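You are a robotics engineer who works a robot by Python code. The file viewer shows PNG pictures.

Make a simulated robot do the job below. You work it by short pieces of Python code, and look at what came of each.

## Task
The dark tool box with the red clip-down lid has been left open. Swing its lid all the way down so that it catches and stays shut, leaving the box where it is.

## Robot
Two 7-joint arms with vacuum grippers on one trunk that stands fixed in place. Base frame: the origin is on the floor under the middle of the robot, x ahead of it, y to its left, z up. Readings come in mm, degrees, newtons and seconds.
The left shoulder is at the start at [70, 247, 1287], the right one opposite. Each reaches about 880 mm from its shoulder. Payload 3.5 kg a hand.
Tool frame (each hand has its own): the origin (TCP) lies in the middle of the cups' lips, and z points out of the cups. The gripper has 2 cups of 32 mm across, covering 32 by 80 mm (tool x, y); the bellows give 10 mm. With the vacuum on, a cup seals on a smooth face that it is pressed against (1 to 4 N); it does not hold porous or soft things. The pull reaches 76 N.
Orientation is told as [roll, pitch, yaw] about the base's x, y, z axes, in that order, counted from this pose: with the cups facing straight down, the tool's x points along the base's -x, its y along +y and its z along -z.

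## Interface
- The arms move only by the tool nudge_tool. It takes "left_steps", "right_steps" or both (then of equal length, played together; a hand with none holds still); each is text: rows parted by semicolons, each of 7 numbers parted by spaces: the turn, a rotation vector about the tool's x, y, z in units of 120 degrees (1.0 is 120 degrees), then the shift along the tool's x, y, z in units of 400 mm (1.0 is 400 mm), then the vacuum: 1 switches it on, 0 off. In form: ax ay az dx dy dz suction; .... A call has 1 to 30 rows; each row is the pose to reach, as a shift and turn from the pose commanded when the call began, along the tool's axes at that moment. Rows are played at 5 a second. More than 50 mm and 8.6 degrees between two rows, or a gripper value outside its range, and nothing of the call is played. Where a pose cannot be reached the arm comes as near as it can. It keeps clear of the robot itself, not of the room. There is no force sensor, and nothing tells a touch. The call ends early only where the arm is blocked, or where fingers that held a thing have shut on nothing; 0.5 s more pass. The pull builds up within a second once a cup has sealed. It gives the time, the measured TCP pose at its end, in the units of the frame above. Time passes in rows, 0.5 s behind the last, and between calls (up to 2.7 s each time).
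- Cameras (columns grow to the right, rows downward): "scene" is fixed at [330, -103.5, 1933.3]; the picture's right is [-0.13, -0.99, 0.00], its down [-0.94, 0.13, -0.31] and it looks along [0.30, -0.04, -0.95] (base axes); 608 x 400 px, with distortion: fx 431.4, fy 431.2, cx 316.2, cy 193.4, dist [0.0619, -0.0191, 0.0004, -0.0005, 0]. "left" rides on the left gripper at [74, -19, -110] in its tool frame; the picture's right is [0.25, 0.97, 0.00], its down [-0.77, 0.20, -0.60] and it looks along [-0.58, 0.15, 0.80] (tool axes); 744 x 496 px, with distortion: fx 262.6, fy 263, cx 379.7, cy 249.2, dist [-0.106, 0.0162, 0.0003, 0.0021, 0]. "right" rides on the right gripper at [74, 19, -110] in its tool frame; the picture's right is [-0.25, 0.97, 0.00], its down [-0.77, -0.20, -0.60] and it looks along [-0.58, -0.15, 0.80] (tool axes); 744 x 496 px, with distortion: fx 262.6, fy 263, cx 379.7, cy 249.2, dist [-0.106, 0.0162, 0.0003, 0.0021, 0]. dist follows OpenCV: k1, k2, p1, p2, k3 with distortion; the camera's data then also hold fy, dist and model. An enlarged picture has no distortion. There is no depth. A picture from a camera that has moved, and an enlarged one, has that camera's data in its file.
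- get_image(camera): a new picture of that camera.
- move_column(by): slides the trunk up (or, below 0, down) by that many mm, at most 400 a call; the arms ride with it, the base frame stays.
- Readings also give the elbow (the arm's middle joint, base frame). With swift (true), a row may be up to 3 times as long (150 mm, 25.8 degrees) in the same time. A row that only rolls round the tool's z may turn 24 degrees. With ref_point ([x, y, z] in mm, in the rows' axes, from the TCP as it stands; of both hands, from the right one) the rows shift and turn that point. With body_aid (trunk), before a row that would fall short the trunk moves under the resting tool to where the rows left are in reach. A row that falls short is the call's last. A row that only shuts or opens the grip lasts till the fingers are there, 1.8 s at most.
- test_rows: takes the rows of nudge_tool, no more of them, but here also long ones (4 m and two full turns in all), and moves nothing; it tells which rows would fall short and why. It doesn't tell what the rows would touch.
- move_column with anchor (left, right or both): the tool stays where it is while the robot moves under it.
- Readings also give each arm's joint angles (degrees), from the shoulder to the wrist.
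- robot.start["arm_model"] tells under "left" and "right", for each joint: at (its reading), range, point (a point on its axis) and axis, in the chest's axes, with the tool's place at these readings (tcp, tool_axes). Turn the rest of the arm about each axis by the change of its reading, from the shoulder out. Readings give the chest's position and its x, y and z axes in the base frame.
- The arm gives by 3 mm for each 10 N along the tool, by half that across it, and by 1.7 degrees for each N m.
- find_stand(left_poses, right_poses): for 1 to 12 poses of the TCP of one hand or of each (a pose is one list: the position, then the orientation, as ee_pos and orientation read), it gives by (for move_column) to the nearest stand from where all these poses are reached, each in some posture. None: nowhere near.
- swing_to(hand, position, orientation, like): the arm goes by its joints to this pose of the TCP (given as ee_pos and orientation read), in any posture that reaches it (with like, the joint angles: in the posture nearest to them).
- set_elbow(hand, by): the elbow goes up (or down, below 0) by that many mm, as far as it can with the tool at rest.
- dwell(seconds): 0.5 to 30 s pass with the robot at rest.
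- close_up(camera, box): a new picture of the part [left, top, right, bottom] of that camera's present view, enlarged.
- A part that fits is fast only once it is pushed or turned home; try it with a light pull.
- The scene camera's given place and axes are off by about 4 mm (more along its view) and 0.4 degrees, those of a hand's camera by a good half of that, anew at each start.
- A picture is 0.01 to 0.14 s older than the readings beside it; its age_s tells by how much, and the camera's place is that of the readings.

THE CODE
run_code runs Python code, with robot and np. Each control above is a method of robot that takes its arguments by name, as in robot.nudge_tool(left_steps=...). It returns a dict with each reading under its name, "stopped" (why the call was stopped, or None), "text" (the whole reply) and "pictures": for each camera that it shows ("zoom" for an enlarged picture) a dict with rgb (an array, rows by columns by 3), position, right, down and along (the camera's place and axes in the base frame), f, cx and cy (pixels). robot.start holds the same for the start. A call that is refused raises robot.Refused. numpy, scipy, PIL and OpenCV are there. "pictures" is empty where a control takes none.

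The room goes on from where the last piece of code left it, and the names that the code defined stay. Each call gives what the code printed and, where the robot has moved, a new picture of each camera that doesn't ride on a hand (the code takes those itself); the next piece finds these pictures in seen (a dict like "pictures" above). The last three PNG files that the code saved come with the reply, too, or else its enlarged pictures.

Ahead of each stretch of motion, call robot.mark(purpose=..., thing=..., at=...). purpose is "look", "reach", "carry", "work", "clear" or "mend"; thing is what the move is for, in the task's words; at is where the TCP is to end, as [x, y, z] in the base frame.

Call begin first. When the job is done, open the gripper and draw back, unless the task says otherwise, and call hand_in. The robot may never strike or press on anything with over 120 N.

Request:
begin()

```text
The code runs in /workdir/runs/start0.
t: 0.0
left_ee_pos: [512.1, 130.8, 1358.9]
left_orientation: [0.0, 0.0, 0.0]
left_joint angles: [154.8, 5.8, 40.4, 85.7, 60.5, -66.6, -22.2]
left_elbow: [239.5, 263.0, 1599.5]
right_ee_pos: [479.2, -416.2, 1290.0]
right_orientation: [0.0, 0.0, 0.0]
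right_joint angles: [157.7, -2.5, -37.5, 101.1, -30.4, -58.6, -8.2]
right_elbow: [229.0, -248.7, 1609.5]
trunk travel left (down, up): [-783.0, 57.0]
chest position: [0.7, -0.7, 1286.6]
chest axes: [[1.0, 0.0002, -0.0002], [-0.0002, 1.0, 0.0001], [0.0002, -0.0001, 1.0]]
at 0 s; pictures: scene
```

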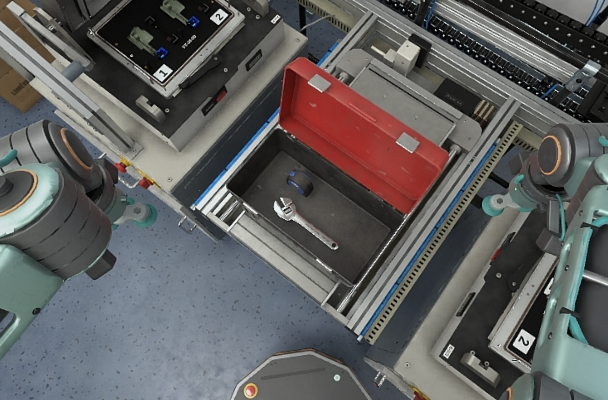

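```python
from PIL import Image
import json
print(robot.start.keys())
print(robot.start["arm_model"])
r=robot.close_up(camera="scene", box=[190,30,490,330])
z=r["pictures"]["zoom"]; print({k:v for k,v in z.items() if k!='rgb'}, z['rgb'].shape)
Image.fromarray(z['rgb']).save('z0.png')
for c in ['left','right']:
    r=robot.get_image(camera=c); p=r['pictures'][c]; globals()['p0_'+c]=p
    print({k:v for k,v in p.items() if k!='rgb'})
    Image.fromarray(p['rgb']).save(c+'0.png')
```

```text
dict_keys(['stopped', 'text', 't', 'left_ee_pos', 'left_orientation', 'left_joint angles', 'left_elbow', 'right_ee_pos', 'right_orientation', 'right_joint angles', 'right_elbow', 'trunk travel left (down, up)', 'chest position', 'chest axes', 'pictures', 'arm_model'])
{'left': {'at': [154.82, 5.81, 40.36, 85.65, 60.47, -66.62, -22.17], 'range': [[-66.0, 170.0], [-23.0, 147.0], [-147.0, 147.0], [2.0, 144.0], [-84.0, 84.0], [-115.0, 115.0], [-172.0, 172.0]], 'point': [[69.8, 174.3, 0.1], [69.8, 246.8, 0.1], [115.1, 257.6, 96.6], [243.3, 263.0, 313.5], [446.1, 105.1, 291.9], [512.1, 132.0, 261.1], [512.1, 132.0, 206.1]], 'axis': [[0.0, -1.0, 0.0001], [-0.905, 0.0, 0.4253], [-0.4231, -0.1013, -0.9004], [0.5532, 0.7581, -0.3453], [0.3675, 0.1499, 0.9179], [0.3778, -0.9259, -0.0001], [0.0001, 0.0, 1.0]], 'slides': [False, False, False, False, False, False, False], 'tcp': [512.1, 132.1, 71.1], 'tool_axes': [[-1.0, -0.0004, 0.0001], [-0.0004, 1.0, 0.0], [-0.0001, 0.0, -1.0]]}, 'right': {'at': [157.65, -2.49, -37.52, 101.08, -30.39, -58.58, -8.17], 'range': [[-66.0, 170.0], [-23.0, 147.0], [-147.0, 147.0], [2.0, 144.0], [-84.0, 84.0], [-115.0, 115.0], [-172.0, 172.0]], 'point': [[69.8, -174.1, 0.1], [69.8, -246.6, 0.1], [110.5, -242.0, 99.1], [228.6, -250.0, 321.6], [412.8, -407.4, 233.1], [478.4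, -416.8, 192.6], [478.4, -416.8, 137.6]], 'axis': [[0.0, -1.0, 0.0001], [0.925, 0.0, -0.3801], [0.3797, 0.0434, 0.9241], [0.5503, 0.7924, -0.2634], [-0.5155, 0.0743, -0.8536], [-0.1424, -0.9898, -0.0001], [0.0005, 0.0001, -1.0]], 'slides': [False, False, False, False, False, False, False], 'tcp': [478.5, -416.8, 2.6], 'tool_axes': [[-1.0, 0.0004, -0.0005], [0.0004, 1.0, 0.0001], [0.0005, 0.0001, -1.0]]}}
{'position': array([ 330. , -103.5, 1933.3]), 'right': array([-0.132 , -0.9912,  0.    ]), 'down': array([-0.9439,  0.1257, -0.3054]), 'along': array([ 0.3028, -0.0403, -0.9522]), 'f': 574.4, 'cx': 272.7, 'cy': 215.9, 'age_s': 0.044} (397, 608, 3)
{'position': array([ 439.4,  112.7, 1467.3]), 'right': array([-2.543e-01,  9.671e-01,  1.000e-04]), 'down': array([0.7718, 0.2029, 0.6026]), 'along': array([ 0.5828,  0.1533, -0.7981]), 'f': 262.6, 'cx': 379.7, 'cy': 249.2, 'fy': 263.0, 'dist': array([-0.106 ,  0.0162,  0.0003,  0.0021,  0.    ]), 'model': 'radial', 'age_s': 0.028}
{'position': array([ 405. , -397. , 1400.1]), 'right': array([2.528e-01, 9.675e-01, 7.000e-04]), 'down': array([ 0.7706, -0.2018,  0.6046]), 'along': array([ 0.585 , -0.1523, -0.7966]), 'f': 262.6, 'cx': 379.7, 'cy': 249.2, 'fy': 263.0, 'dist': array([-0.106 ,  0.0162,  0.0003,  0.0021,  0.    ]), 'model': 'radial', 'age_s': 0.023}
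at 0 s; pictures: z0.png, left0.png, right0.png
```

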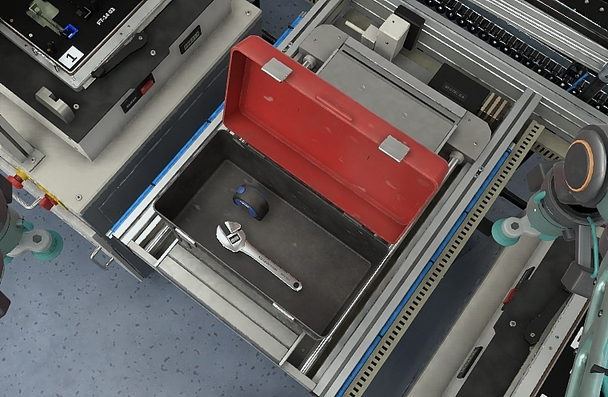

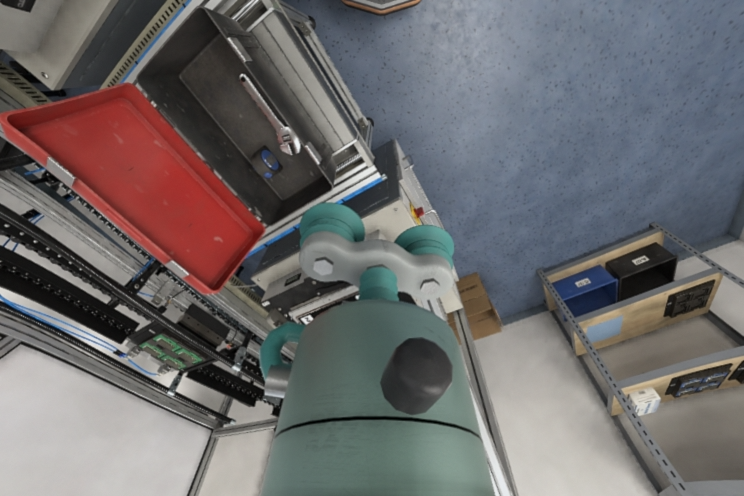

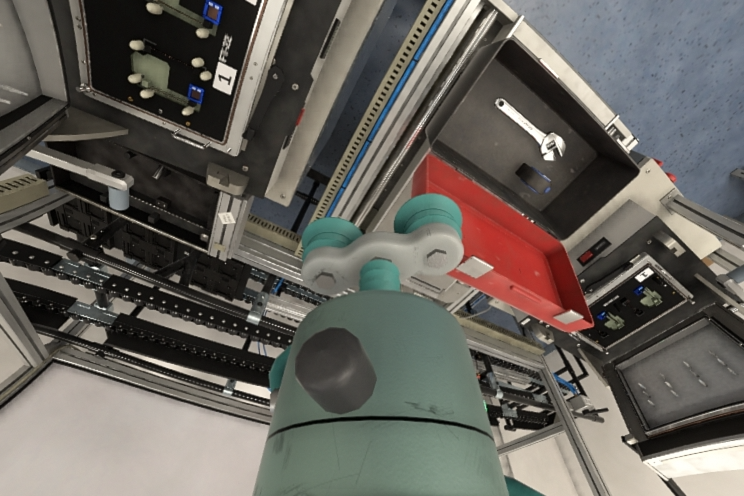

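```python
Z={}
for n,c,b in [('s','scene',[205,45,465,300]),('l','left',[0,0,400,300]),('r','right',[370,20,690,350])]:
    r=robot.close_up(camera=c, box=b); z=r['pictures']['zoom']; Z[n]=z
    print({k:v for k,v in z.items() if k!='rgb'}, z['rgb'].shape)
    im=Image.fromarray(z['rgb']); im.resize((im.width*2,im.height*2),Image.LANCZOS).save('z_'+n+'.png')
```

```text
{'position': array([ 330. , -103.5, 1933.3]), 'right': array([-0.132 , -0.9912,  0.    ]), 'down': array([-0.9439,  0.1257, -0.3054]), 'along': array([ 0.3028, -0.0403, -0.9522]), 'f': 674.6, 'cx': 274.9, 'cy': 230.5, 'age_s': 0.044} (397, 608, 3)
{'position': array([ 439.4,  112.7, 1467.3]), 'right': array([-2.543e-01,  9.671e-01,  1.000e-04]), 'down': array([0.7718, 0.2029, 0.6026]), 'along': array([ 0.5828,  0.1533, -0.7981]), 'f': 365.4, 'cx': 651.8, 'cy': 414.5, 'age_s': 0.028} (500, 744, 3)
{'position': array([ 405. , -397. , 1400.1]), 'right': array([2.528e-01, 9.675e-01, 7.000e-04]), 'down': array([ 0.7706, -0.2018,  0.6046]), 'along': array([ 0.585 , -0.1523, -0.7966]), 'f': 334.5, 'cx': 147.2, 'cy': 350.5, 'age_s': 0.023} (500, 744, 3)
at 0 s; pictures: z_s.png, z_l.png, z_r.png
```

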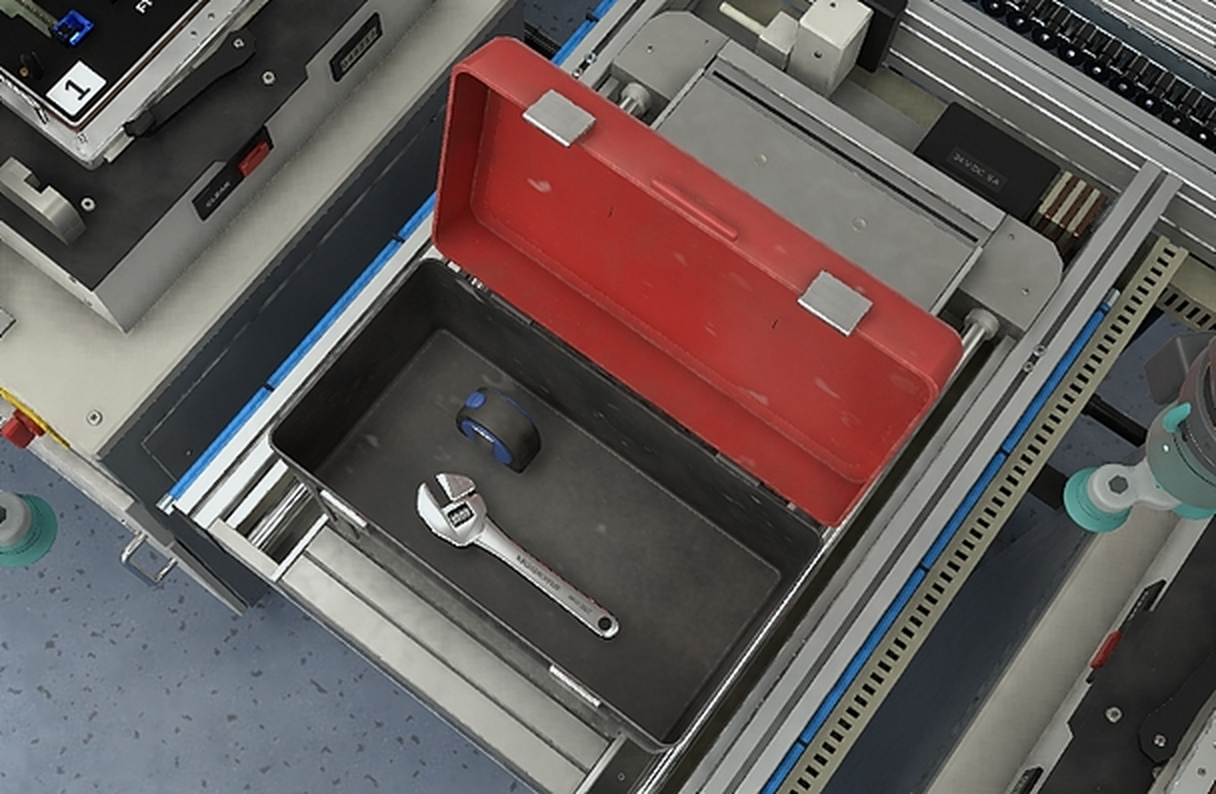

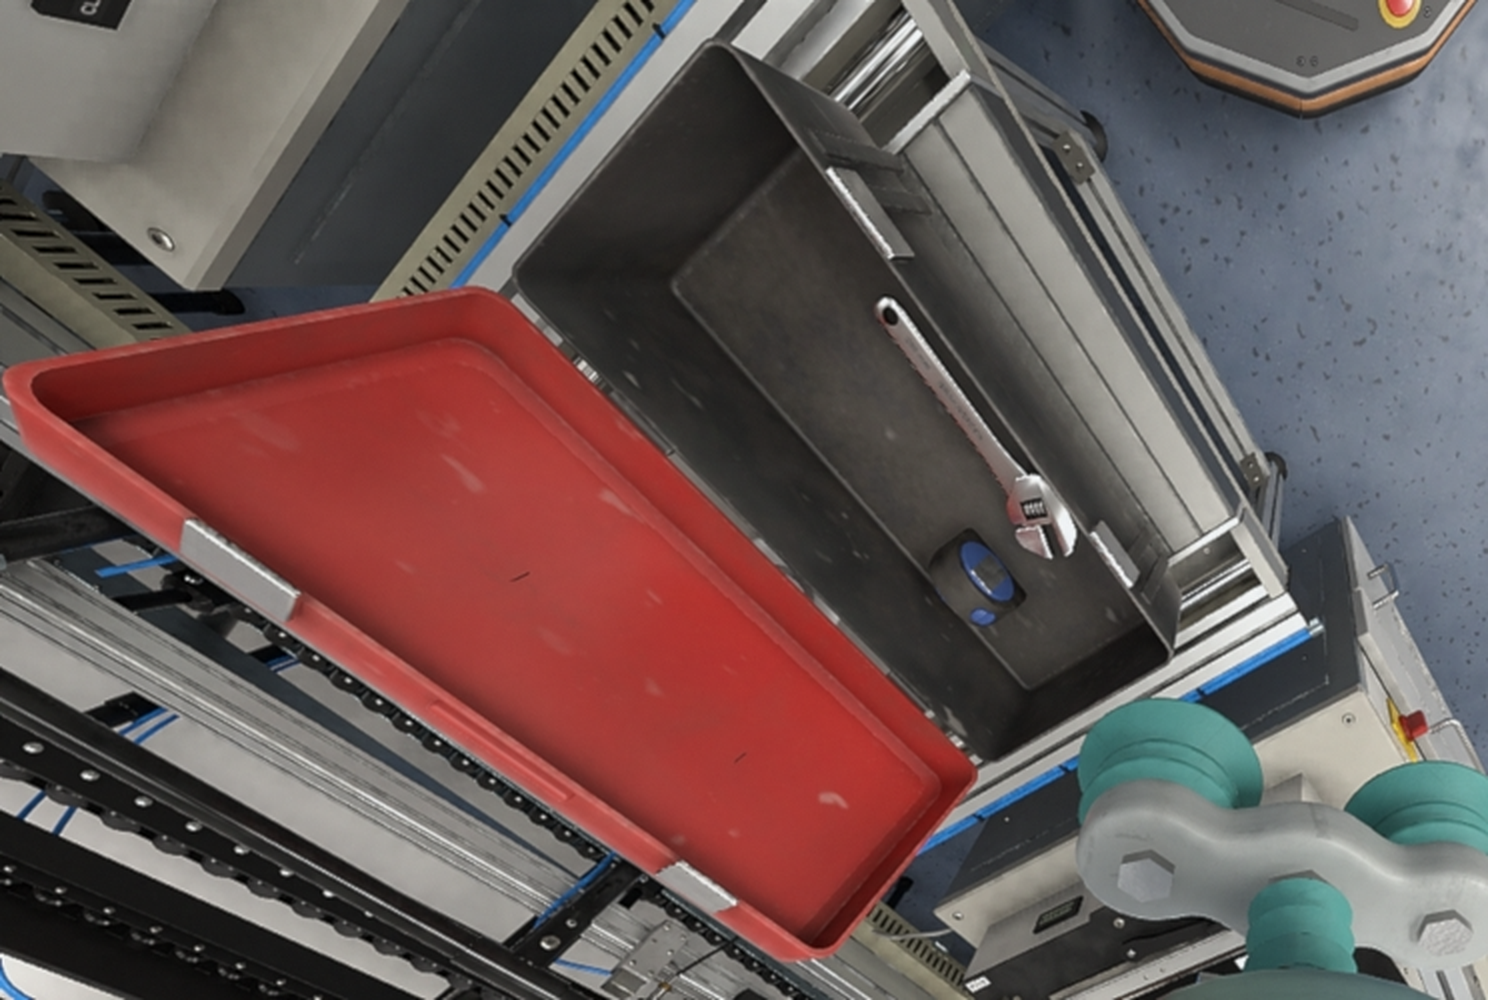

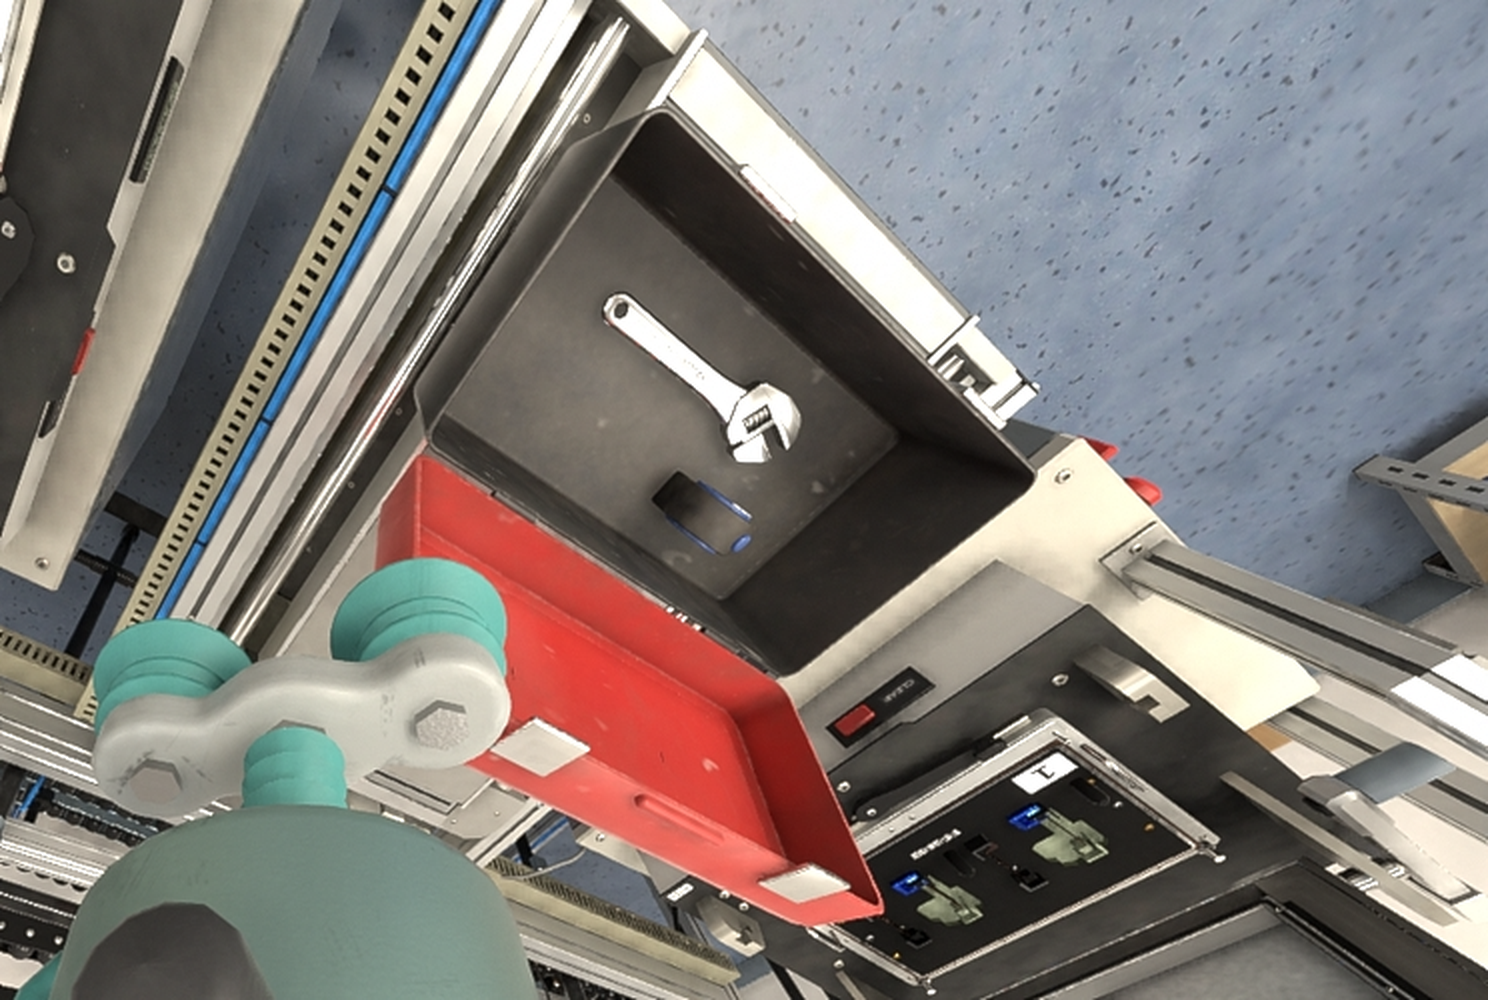

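```python
def ray(z,u,v,s=2):
    u=(u+0.5)/s-0.5; v=(v+0.5)/s-0.5
    d=z['along']+z['right']*(u-z['cx'])/z['f']+z['down']*(v-z['cy'])/z.get('fy',z['f'])
    return np.array(z['position'],float), d/np.linalg.norm(d)
def tri(rs):
    A=np.zeros((3,3));b=np.zeros(3)
    for o,d in rs:
        M=np.eye(3)-np.outer(d,d);A+=M;b+=M@o
    p=np.linalg.solve(A,b)
    return p,[round(float(np.linalg.norm(np.cross(p-o,d))),1) for o,d in rs]
def proj(z,p,s=2):
    q=np.array(p)-z['position']
    u=z['cx']+z['f']*(q@z['right'])/(q@z['along']); v=z['cy']+z.get('fy',z['f'])*(q@z['down'])/(q@z['along'])
    return np.stack([(u+.5)*s-.5,(v+.5)*s-.5],-1)
pts={'FL':dict(s=(270,438),l=(1172,660),r=(1036,480)),
'FR':dict(s=(667,752),l=(715,40),r=(665,106)),
'BL':dict(s=(428,257),l=(985,762),r=(788,677)),
'BR':dict(s=(826,540),l=(512,280),r=(428,440)),
'latL_tipL':dict(s=(523,116),l=(737,902),r=(851,884)),
'latL_tipR':dict(s=(567,146),l=(682,860),r=(805,863)),
'latL_baseL':dict(s=(552,90),l=(715,912),r=(800,903)),
'latL_baseR':dict(s=(595,119),l=(660,877),r=(758,883)),
'latR_tipL':dict(s=(798,301),l=(299,594),r=(590,747)),
'latR_tipR':dict(s=(848,334),l=(187,520),r=(536,717)),
'latR_baseL':dict(s=(823,271),l=(285,619),r=(543,776)),
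'latR_baseR':dict(s=(872,303),l=(181,550),r=(491,750)),
'lidrimL':dict(s=(455,70),l=(828,952),r=(882,912)),
'lidrimR':dict(s=(938,385),l=(28,380)),
'wrench_hole':dict(s=(605,623),l=(888,314),r=(621,311)),
'floorBL':dict(s=(440,328),l=(1030,690),r=(722,598)),
'floorBR':dict(s=(780,572),l=(675,285)),
'catchR_L':dict(s=(551,668),l=(893,257),r=(795,215)),
'catchR_R':dict(s=(599,704),l=(828,170),r=(745,168)),
'ridgeL':dict(s=(655,182),l=(570,797),r=(722,840)),
'ridgeR':dict(s=(737,236),l=(435,703),r=(637,797)),
}
P={}
for k,v in pts.items():
    P[k],e=tri([ray(Z[c],*uv) for c,uv in v.items()]); print(k,P[k].round(1),e)
```

```text
FL [697.7  72.1 926. ] [2.1, 1.5, 2.3]
FR [ 419.3 -200.2  931.3] [2.6, 3.1, 1.0]
BL [835.5 -69.3 927.2] [2.7, 1.9, 1.2]
BR [ 559.7 -344.6  923.7] [4.0, 1.8, 2.6]
latL_tipL [ 827.2 -148.7 1135.3] [3.3, 1.9, 2.0]
latL_tipR [ 803.4 -176.5 1131.1] [2.2, 1.7, 1.3]
latL_baseL [ 849.7 -170.8 1128.2] [3.7, 2.9, 2.3]
latL_baseR [ 826.  -197.8 1125.7] [2.7, 1.4, 1.7]
latR_tipL [ 670.  -307.2 1133.7] [3.4, 1.4, 2.3]
latR_tipR [ 642.6 -334.3 1134.7] [3.5, 1.1, 3.0]
latR_baseL [ 692.1 -329.9 1126.3] [3.0, 1.7, 2.0]
latR_baseR [ 665.2 -356.8 1126.6] [3.2, 1.4, 2.2]
lidrimL [ 880.  -109.2 1122.1] [0.8, 3.8, 3.3]
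lidrimR [ 609.7 -396.5 1109. ] [1.0, 1.0]
wrench_hole [ 537.1 -175.8  816.5] [2.0, 0.9, 1.2]
floorBL [824.3 -67.3 807.5] [3.0, 1.2, 1.8]
floorBR [ 563.8 -334.5  796.3] [2.4, 2.4]
catchR_L [ 489.2 -122.9  926. ] [2.4, 2.3, 2.5]
catchR_R [ 458.5 -154.4  927.2] [2.5, 2.3, 2.0]
ridgeL [ 770.  -229.  1129.7] [4.1, 2.2, 2.5]
ridgeR [ 723.9 -278.2 1126.8] [3.2, 1.1, 2.4]
at 0 s; pictures: none, as the robot has not moved
```

```python
def cu(n,c,b,s=2):
    r=robot.close_up(camera=c, box=b); z=r['pictures']['zoom']; Z[n]=z
    im=Image.fromarray(z['rgb']); im.resize((im.width*s,im.height*s),Image.LANCZOS).save('z_'+n+'.png'); return z
cu('s1','scene',[255,50,385,136]); cu('s2','scene',[350,125,490,220]); cu('r1','right',[480,220,640,340])
```

```text
at 0 s; pictures: z_s1.png, z_s2.png, z_r1.png
```

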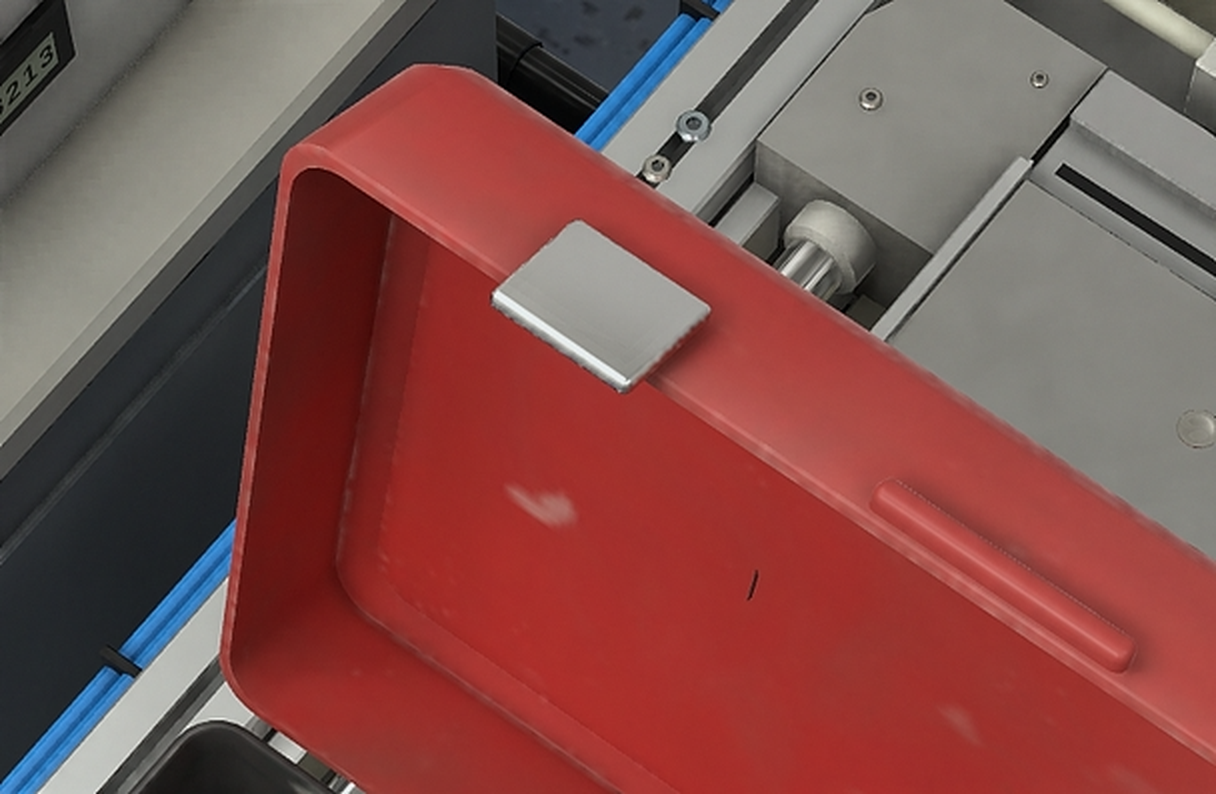

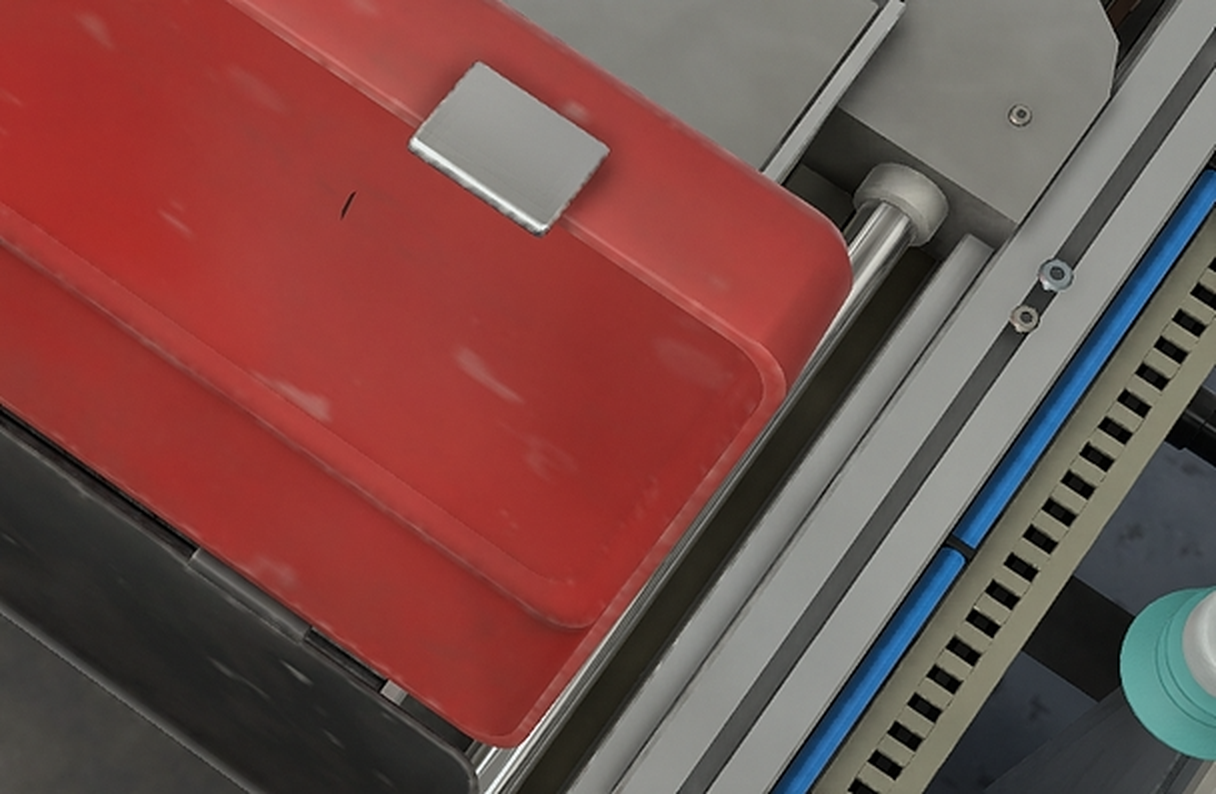

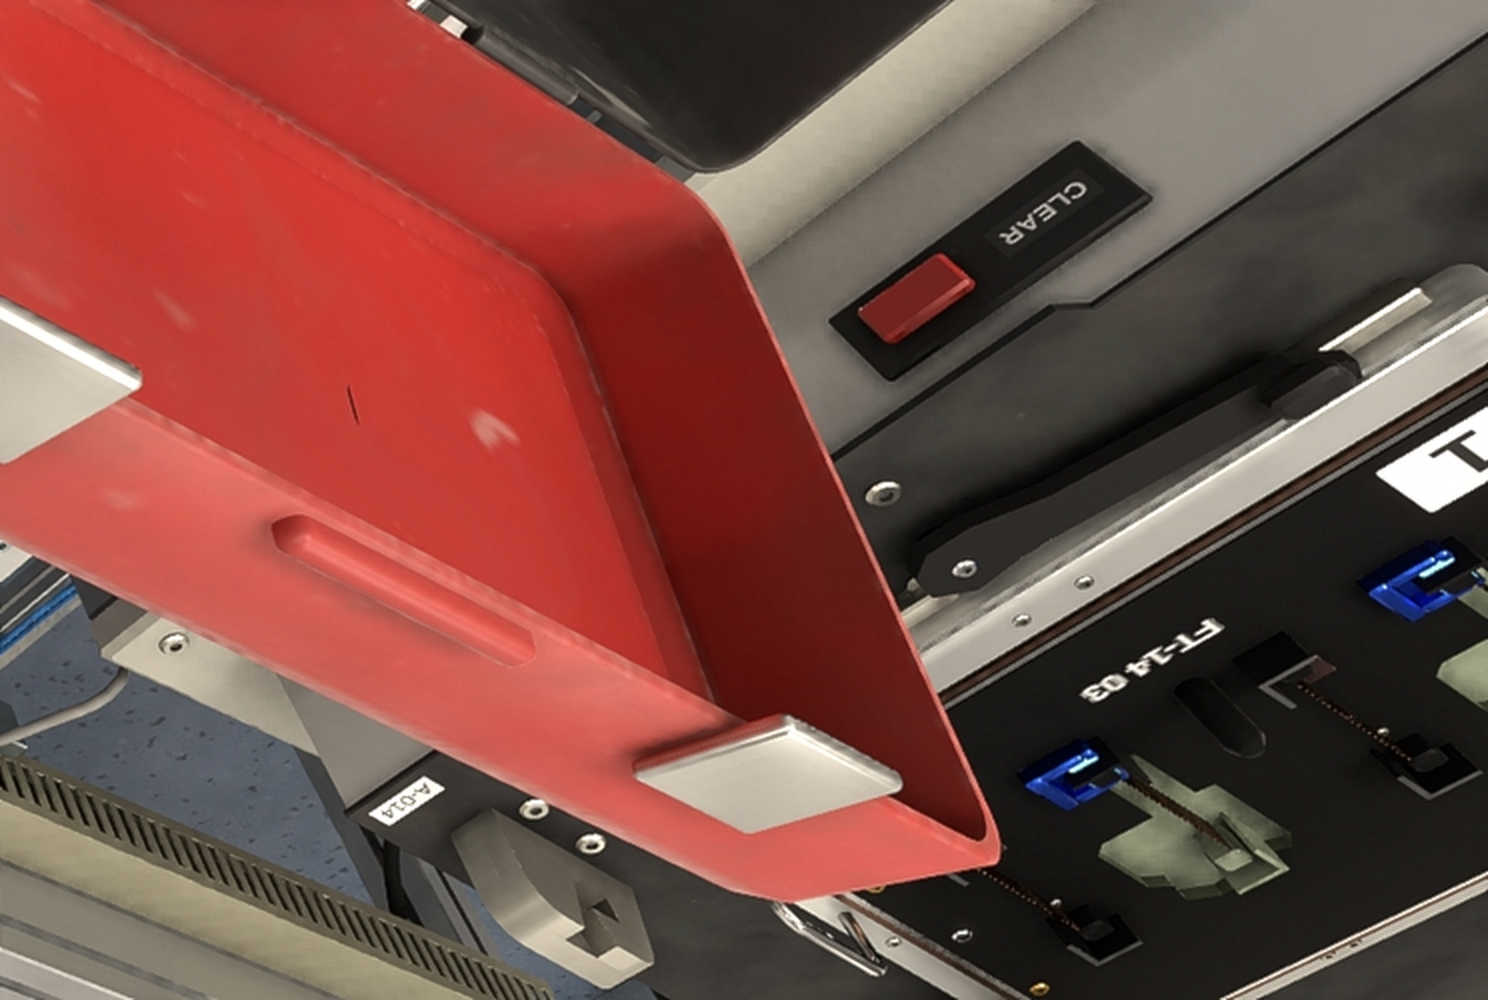

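```python
cu('l1','left',[0,70,200,200]); cu('l2','left',[140,170,320,300]); cu('s3','scene',[215,160,385,295])
```

```text
at 0 s; pictures: z_l1.png, z_l2.png, z_s3.png
```

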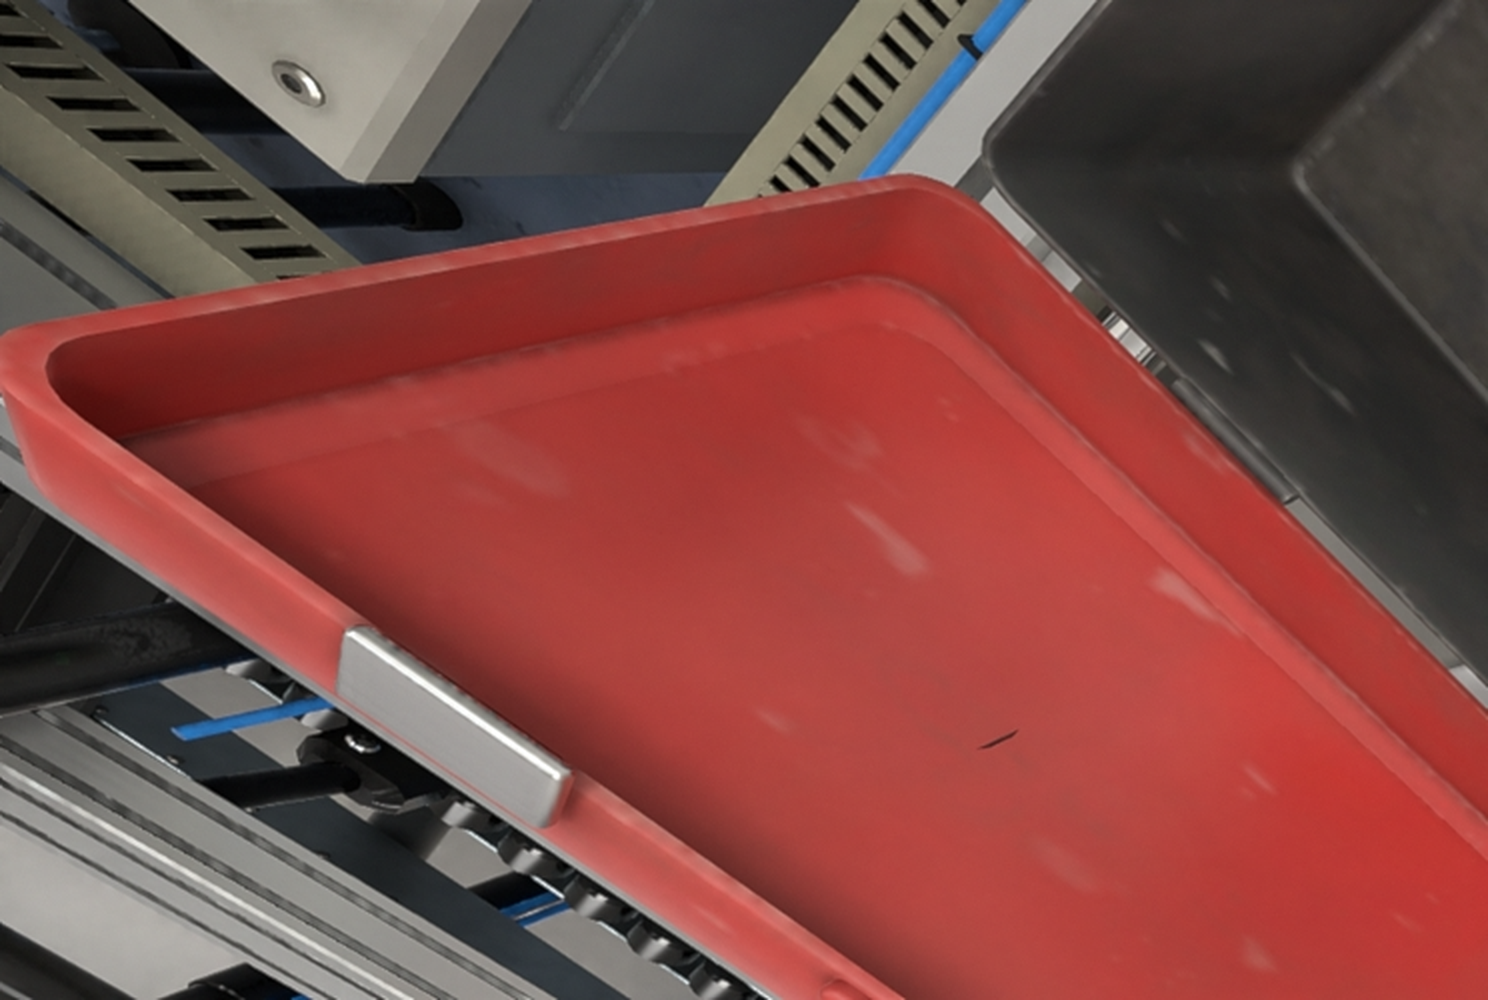

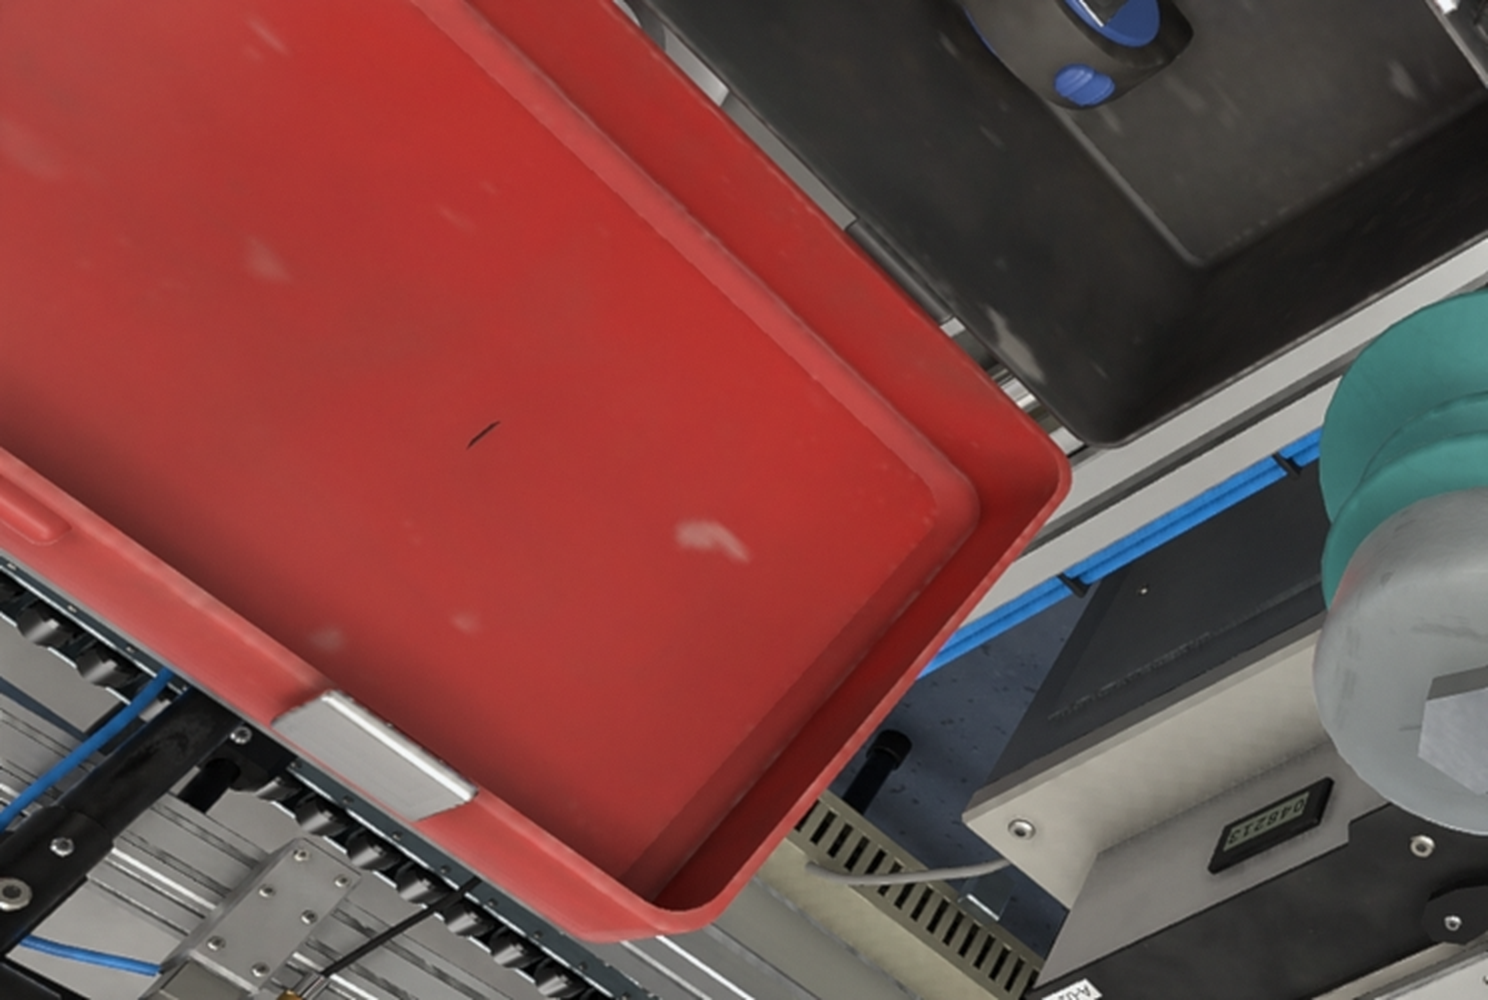

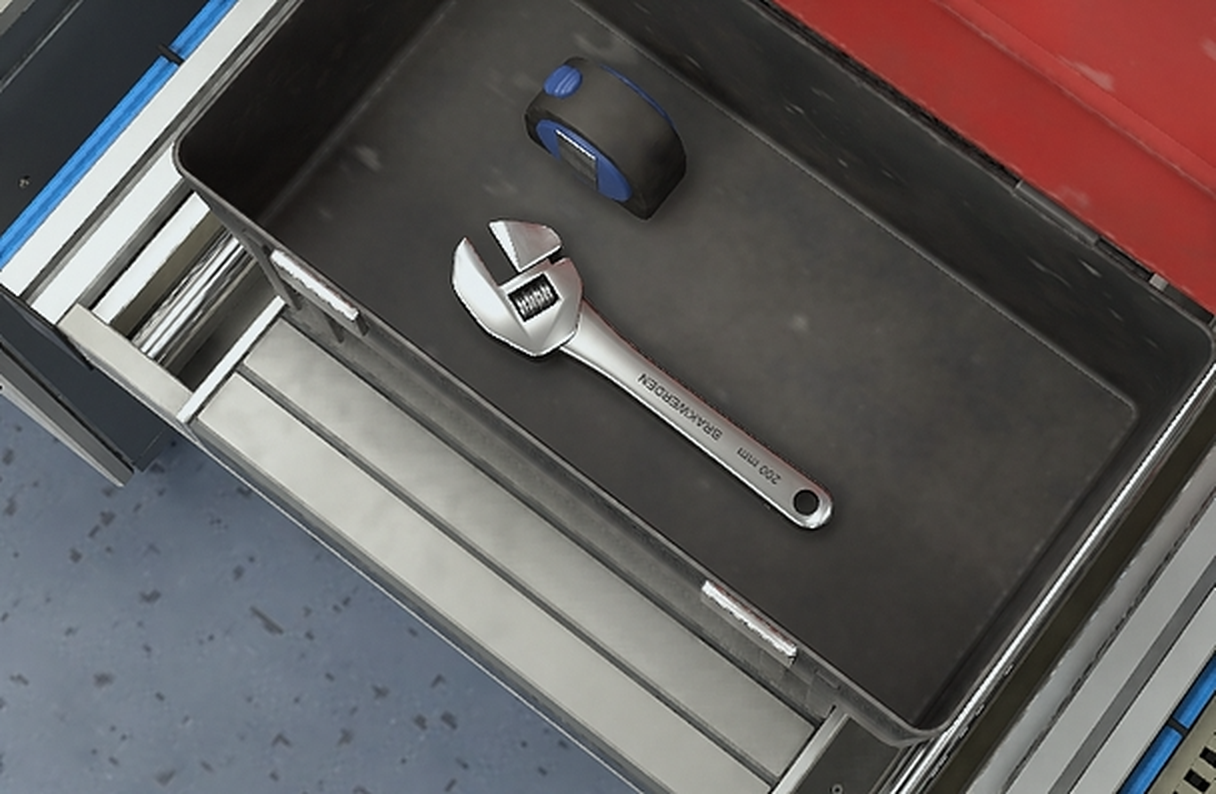

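```python
cu('s4','scene',[300,0,608,200]); cu('s5','scene',[460,110,608,270]); cu('s6','scene',[0,100,200,310])
```

```text
at 0 s; pictures: z_s4.png, z_s5.png, z_s6.png
```

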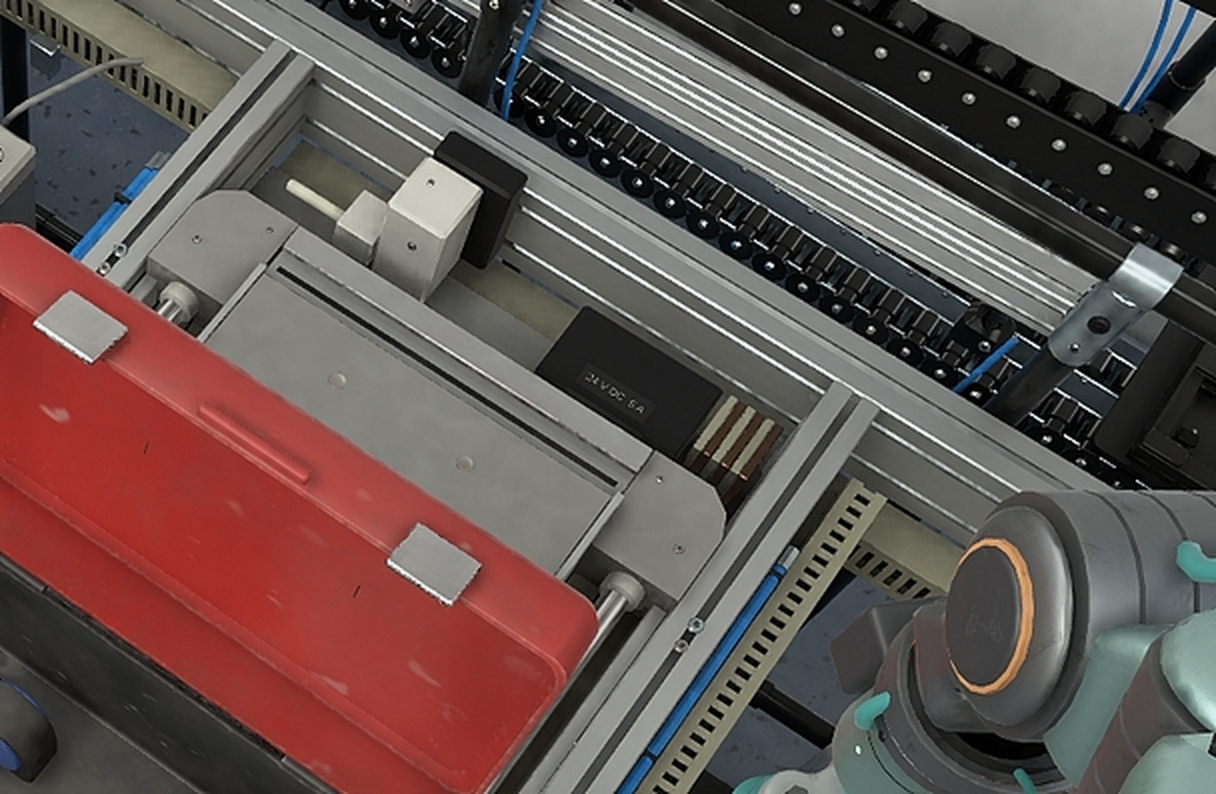

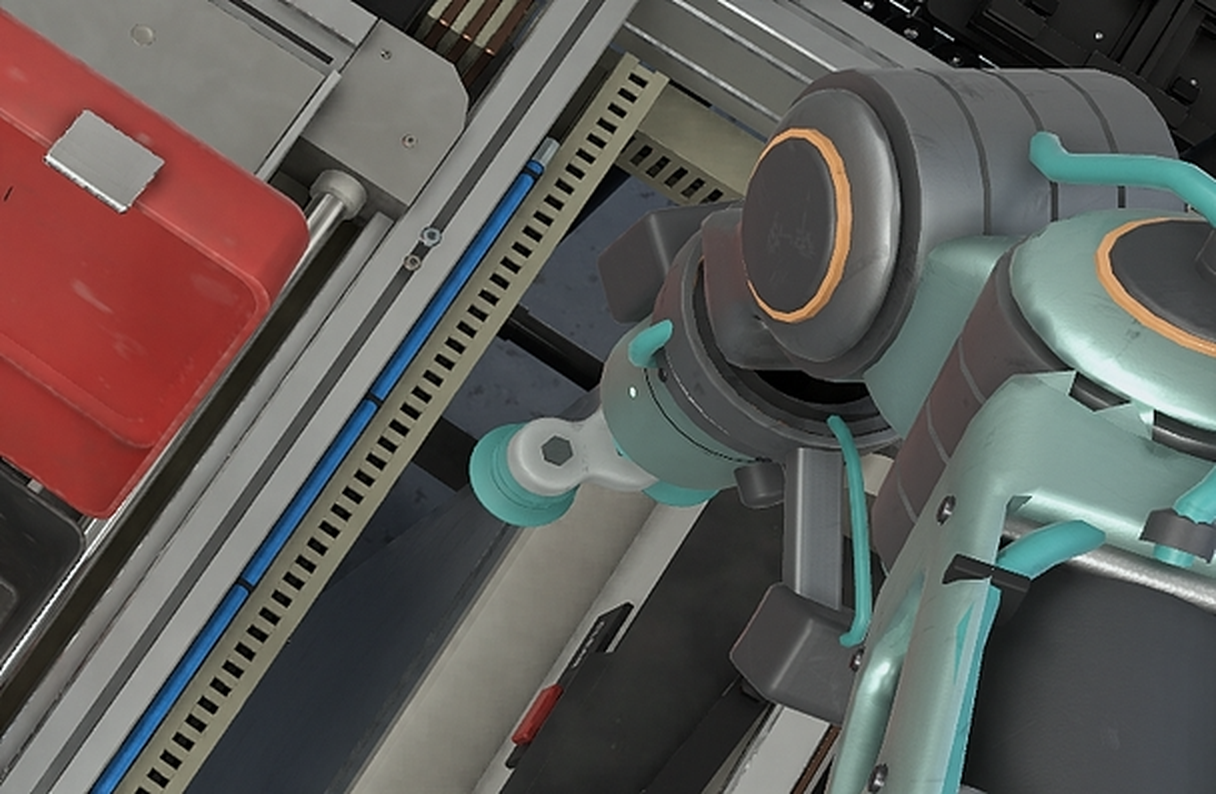

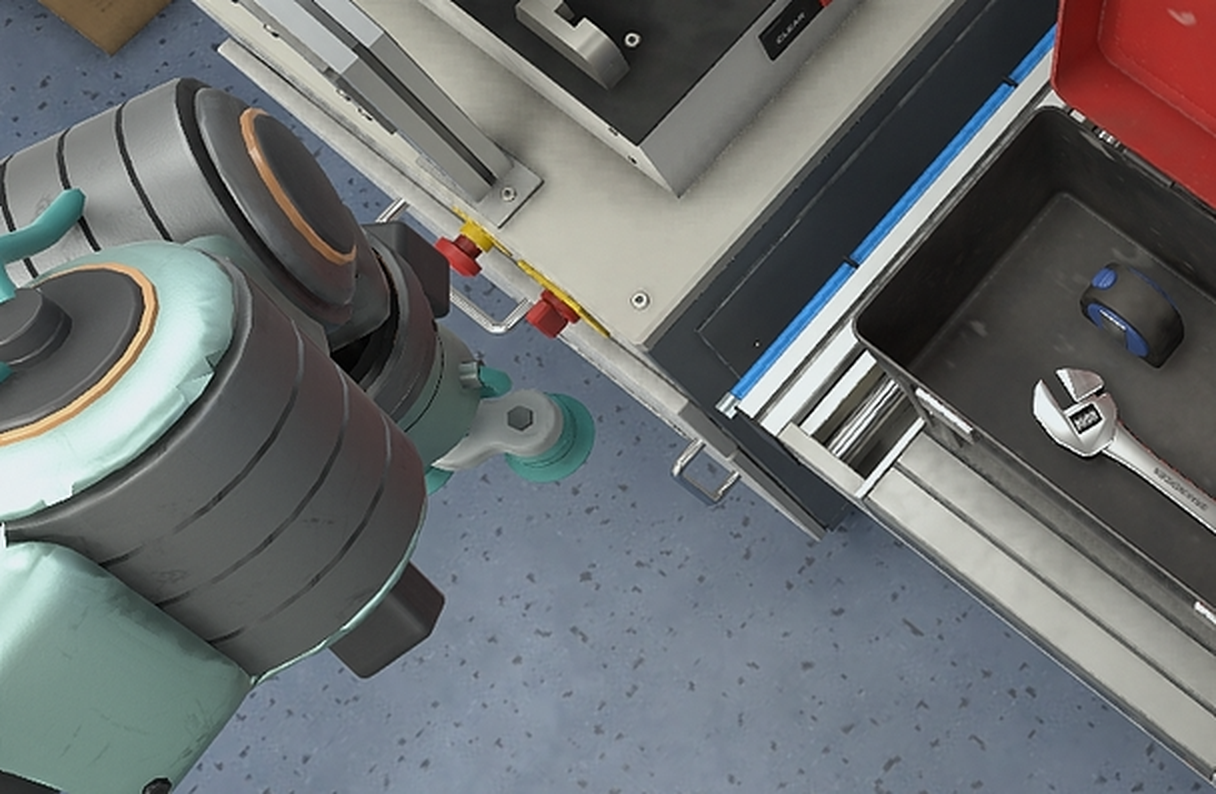

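```python
from scipy.spatial.transform import Rotation as Rot
from scipy.optimize import least_squares
pts2={'scrA':dict(s1=(753,584),l2=(483,433),r1=(353,403)),
'scrB':dict(s2=(348,204),l1=(999,740)),
'sc1':dict(s6=(641,299),r=(1063,476)),
'sc2':dict(s=(268,78),r1=(883,493),l2=(1422,845)),
'sc3':dict(s=(238,43),r1=(963,568),l2=(1452,921)),
'sc4':dict(s6=(632,40),r=(1060,680)),
'wh':dict(s3=(805,502),l=(888,314),r=(621,311)),
'LbL':dict(s1=(580,220),r1=(750,832),l2=(412,821)),
'LbR':dict(s1=(710,310),r1=(636,775),l2=(275,724)),
'LtL':dict(s1=(495,292),r1=(900,790),l2=(472,797)),
'LtR':dict(s1=(627,385),r1=(782,725),l2=(325,697)),
'RbL':dict(s2=(480,62),l1=(545,825),r1=(3,462)),
'RbR':dict(s2=(608,150),l1=(338,692),r=(491,750)),
'RtL':dict(s2=(412,140),l1=(563,775),r1=(138,383)),
'RtR':dict(s2=(543,230),l1=(347,632),r=(535,720)),
'kL1':dict(l2=(852,225),r1=(470,25)),
'kL2':dict(l2=(945,320),r1=(578,97)),
'kR1':dict(s2=(198,553),l1=(1290,497)),
'kR2':dict(s2=(308,630),l1=(1175,385)),
'smudge':dict(s1=(545,505),l2=(710,538),r1=(492,430)),
}
for k in ['FL','FR','BL','BR']: pts2[k]=pts[k]
names=list(pts2)
def corr(z,c):
    R=Rot.from_rotvec(np.radians(c[:3])).as_matrix(); o=dict(z)
    for a in ['right','down','along']: o[a]=R@z[a]
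    o['position']=z['position']+c[3:]; return o
ci={'s':0,'l':1,'r':2}
def res(x):
    C=x[:18].reshape(3,6); X=x[18:].reshape(-1,3); out=[]
    for k,p in zip(names,X):
        for c,uv in pts2[k].items():
            o,d=ray(corr(Z[c],C[ci[c[0]]]),*uv)
            out+=list(np.cross(p-o,d)/(3 if k in['FL','FR','BL','BR'] or k[0]=='k' else 0.7))
    out+=list((C/np.array([[.3]*3+[3,3,5],[.17]*3+[1.7]*3,[.17]*3+[1.7]*3])).ravel())
    return np.array(out)
x0=np.r_[np.zeros(18),np.ravel([tri([ray(Z[c],*uv) for c,uv in pts2[k].items()])[0] for k in names])]
s=least_squares(res,x0); CC=s.x[:18].reshape(3,6); print(CC.round(2), s.cost)
X=dict(zip(names,s.x[18:].reshape(-1,3)))
U=(X['LbL']+X['LbR']+X['LtL']+X['LtR']-X['RbL']-X['RbR']-X['RtL']-X['RtR']); print(U/np.linalg.norm(U)); U[2]=0; U/=np.linalg.norm(U); W=np.array([U[1],-U[0],0]); ZZ=np.array([0,0,1.])
B=np.array([U,W,ZZ]); print(np.degrees(np.arctan2(W[1],W[0])))
for k in names: print(k,X[k].round(1),(B@X[k]).round(1))
```

```text
[[-0.18  0.12 -0.11  2.03  5.02 -4.9 ]
 [ 0.08 -0.14 -0.1  -2.02 -0.5   1.84]
 [-0.01  0.08  0.01  1.37 -1.11 -1.28]] 14.854771047684478
[0.70956456 0.70463833 0.00171974]
-45.199583240629366
scrA [ 810.2 -212.1 1015. ] [ 425.5  721.4 1015. ]
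scrB [ 703.9 -318.7 1014.2] [ 274.9  722.1 1014.2]
sc1 [797.8 255.4 761.7] [746.1 381.  761.7]
sc2 [1063.9   57.4  866.5] [795.3 709.  866.5]
sc3 [1089.5   78.1  886.6] [828.1 712.2 886.6]
sc4 [953.6 221.9 871.8] [833.  514.5 871.8]
wh [ 536.8 -175.9  814.8] [256.9 503.1 814.8]
LbL [ 848.4 -172.1 1128.5] [ 480.7  720.  1128.5]
LbR [ 822.4 -198.7 1127.1] [ 443.5  720.5 1127.1]
LtL [ 827.8 -150.1 1135.8] [ 481.6  689.8 1135.8]
LtR [ 800.9 -177.1 1134.9] [ 443.5  690.  1134.9]
RbL [ 690.9 -330.  1126.5] [ 257.7  721.  1126.5]
RbR [ 663.4 -356.2 1127.7] [ 219.7  720.3 1127.7]
RtL [ 669.  -307.8 1134.8] [ 257.8  689.8 1134.8]
RtR [ 641.6 -334.3 1135.8] [ 219.7  689.3 1135.8]
kL1 [ 767.3 -145.1  923.6] [442.2 643.6 923.6]
kL2 [ 794.1 -116.   929. ] [481.8 641.9 929. ]
kR1 [ 637.5 -276.6  922.7] [257.4 645.5 922.7]
kR2 [ 609.8 -304.1  923.8] [218.4 645.5 923.8]
smudge [ 850.7 -164.2  995.3] [487.9 716.  995.3]
FL [698.1  72.  923.7] [546.1 440.8 923.7]
FR [ 418.9 -200.1  929.9] [156.2 437.2 929.9]
BL [834.9 -70.  926.3] [543.2 638.  926.3]
BR [ 558.8 -344.4  923.9] [153.8 638.1 923.9]
at 0 s; pictures: none, as the robot has not moved
```

```python
import cv2
HW,HZ,UC=645.,925.,350.5
def bx(u,w,z): return u*U+w*W+z*ZZ
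def lid_axes(a):
    a=np.radians(a); return -np.cos(a)*W+np.sin(a)*ZZ, np.sin(a)*W+np.cos(a)*ZZ   # radial, top normal
def lidp(a,u,r,h):
    e,n=lid_axes(a); return bx(u,HW,HZ)+r*e+h*n
def overlay(n,a,fn,cor=True):
    z=Z[n]; z=corr(z,CC[ci[n[0]]]) if cor else z
    im=cv2.resize(z['rgb'],None,fx=2,fy=2,interpolation=cv2.INTER_CUBIC)
    def poly(ps,col):
        ps=np.array(ps)
        for i in range(len(ps)):
            seg=np.linspace(ps[i],ps[(i+1)%len(ps)],30); seg=seg[(seg-z['position'])@z['along']>20]
            if len(seg)>1: cv2.polylines(im,[proj(z,seg).round().astype(np.int32)],False,col,1,cv2.LINE_AA)
    hw=200
    poly([bx(UC-hw,435,HZ),bx(UC+hw,435,HZ),bx(UC+hw,641,HZ),bx(UC-hw,641,HZ)],(0,255,0))
    for h,i,col in [(0,0,(255,255,0)),(44,0,(0,255,255)),(55,10,(255,255,255))]:
        poly([lidp(a,UC-hw+i,4+i,h),lidp(a,UC+hw-i,4+i,h),lidp(a,UC+hw-i,210-i,h),lidp(a,UC-hw+i,210-i,h)],col)
    Image.fromarray(im).save(fn)
overlay('s',104.3,'o1.png');overlay('l',104.3,'o2.png');overlay('r1',104.3,'o3.png')
```

```text
at 0 s; pictures: o1.png, o2.png, o3.png
```

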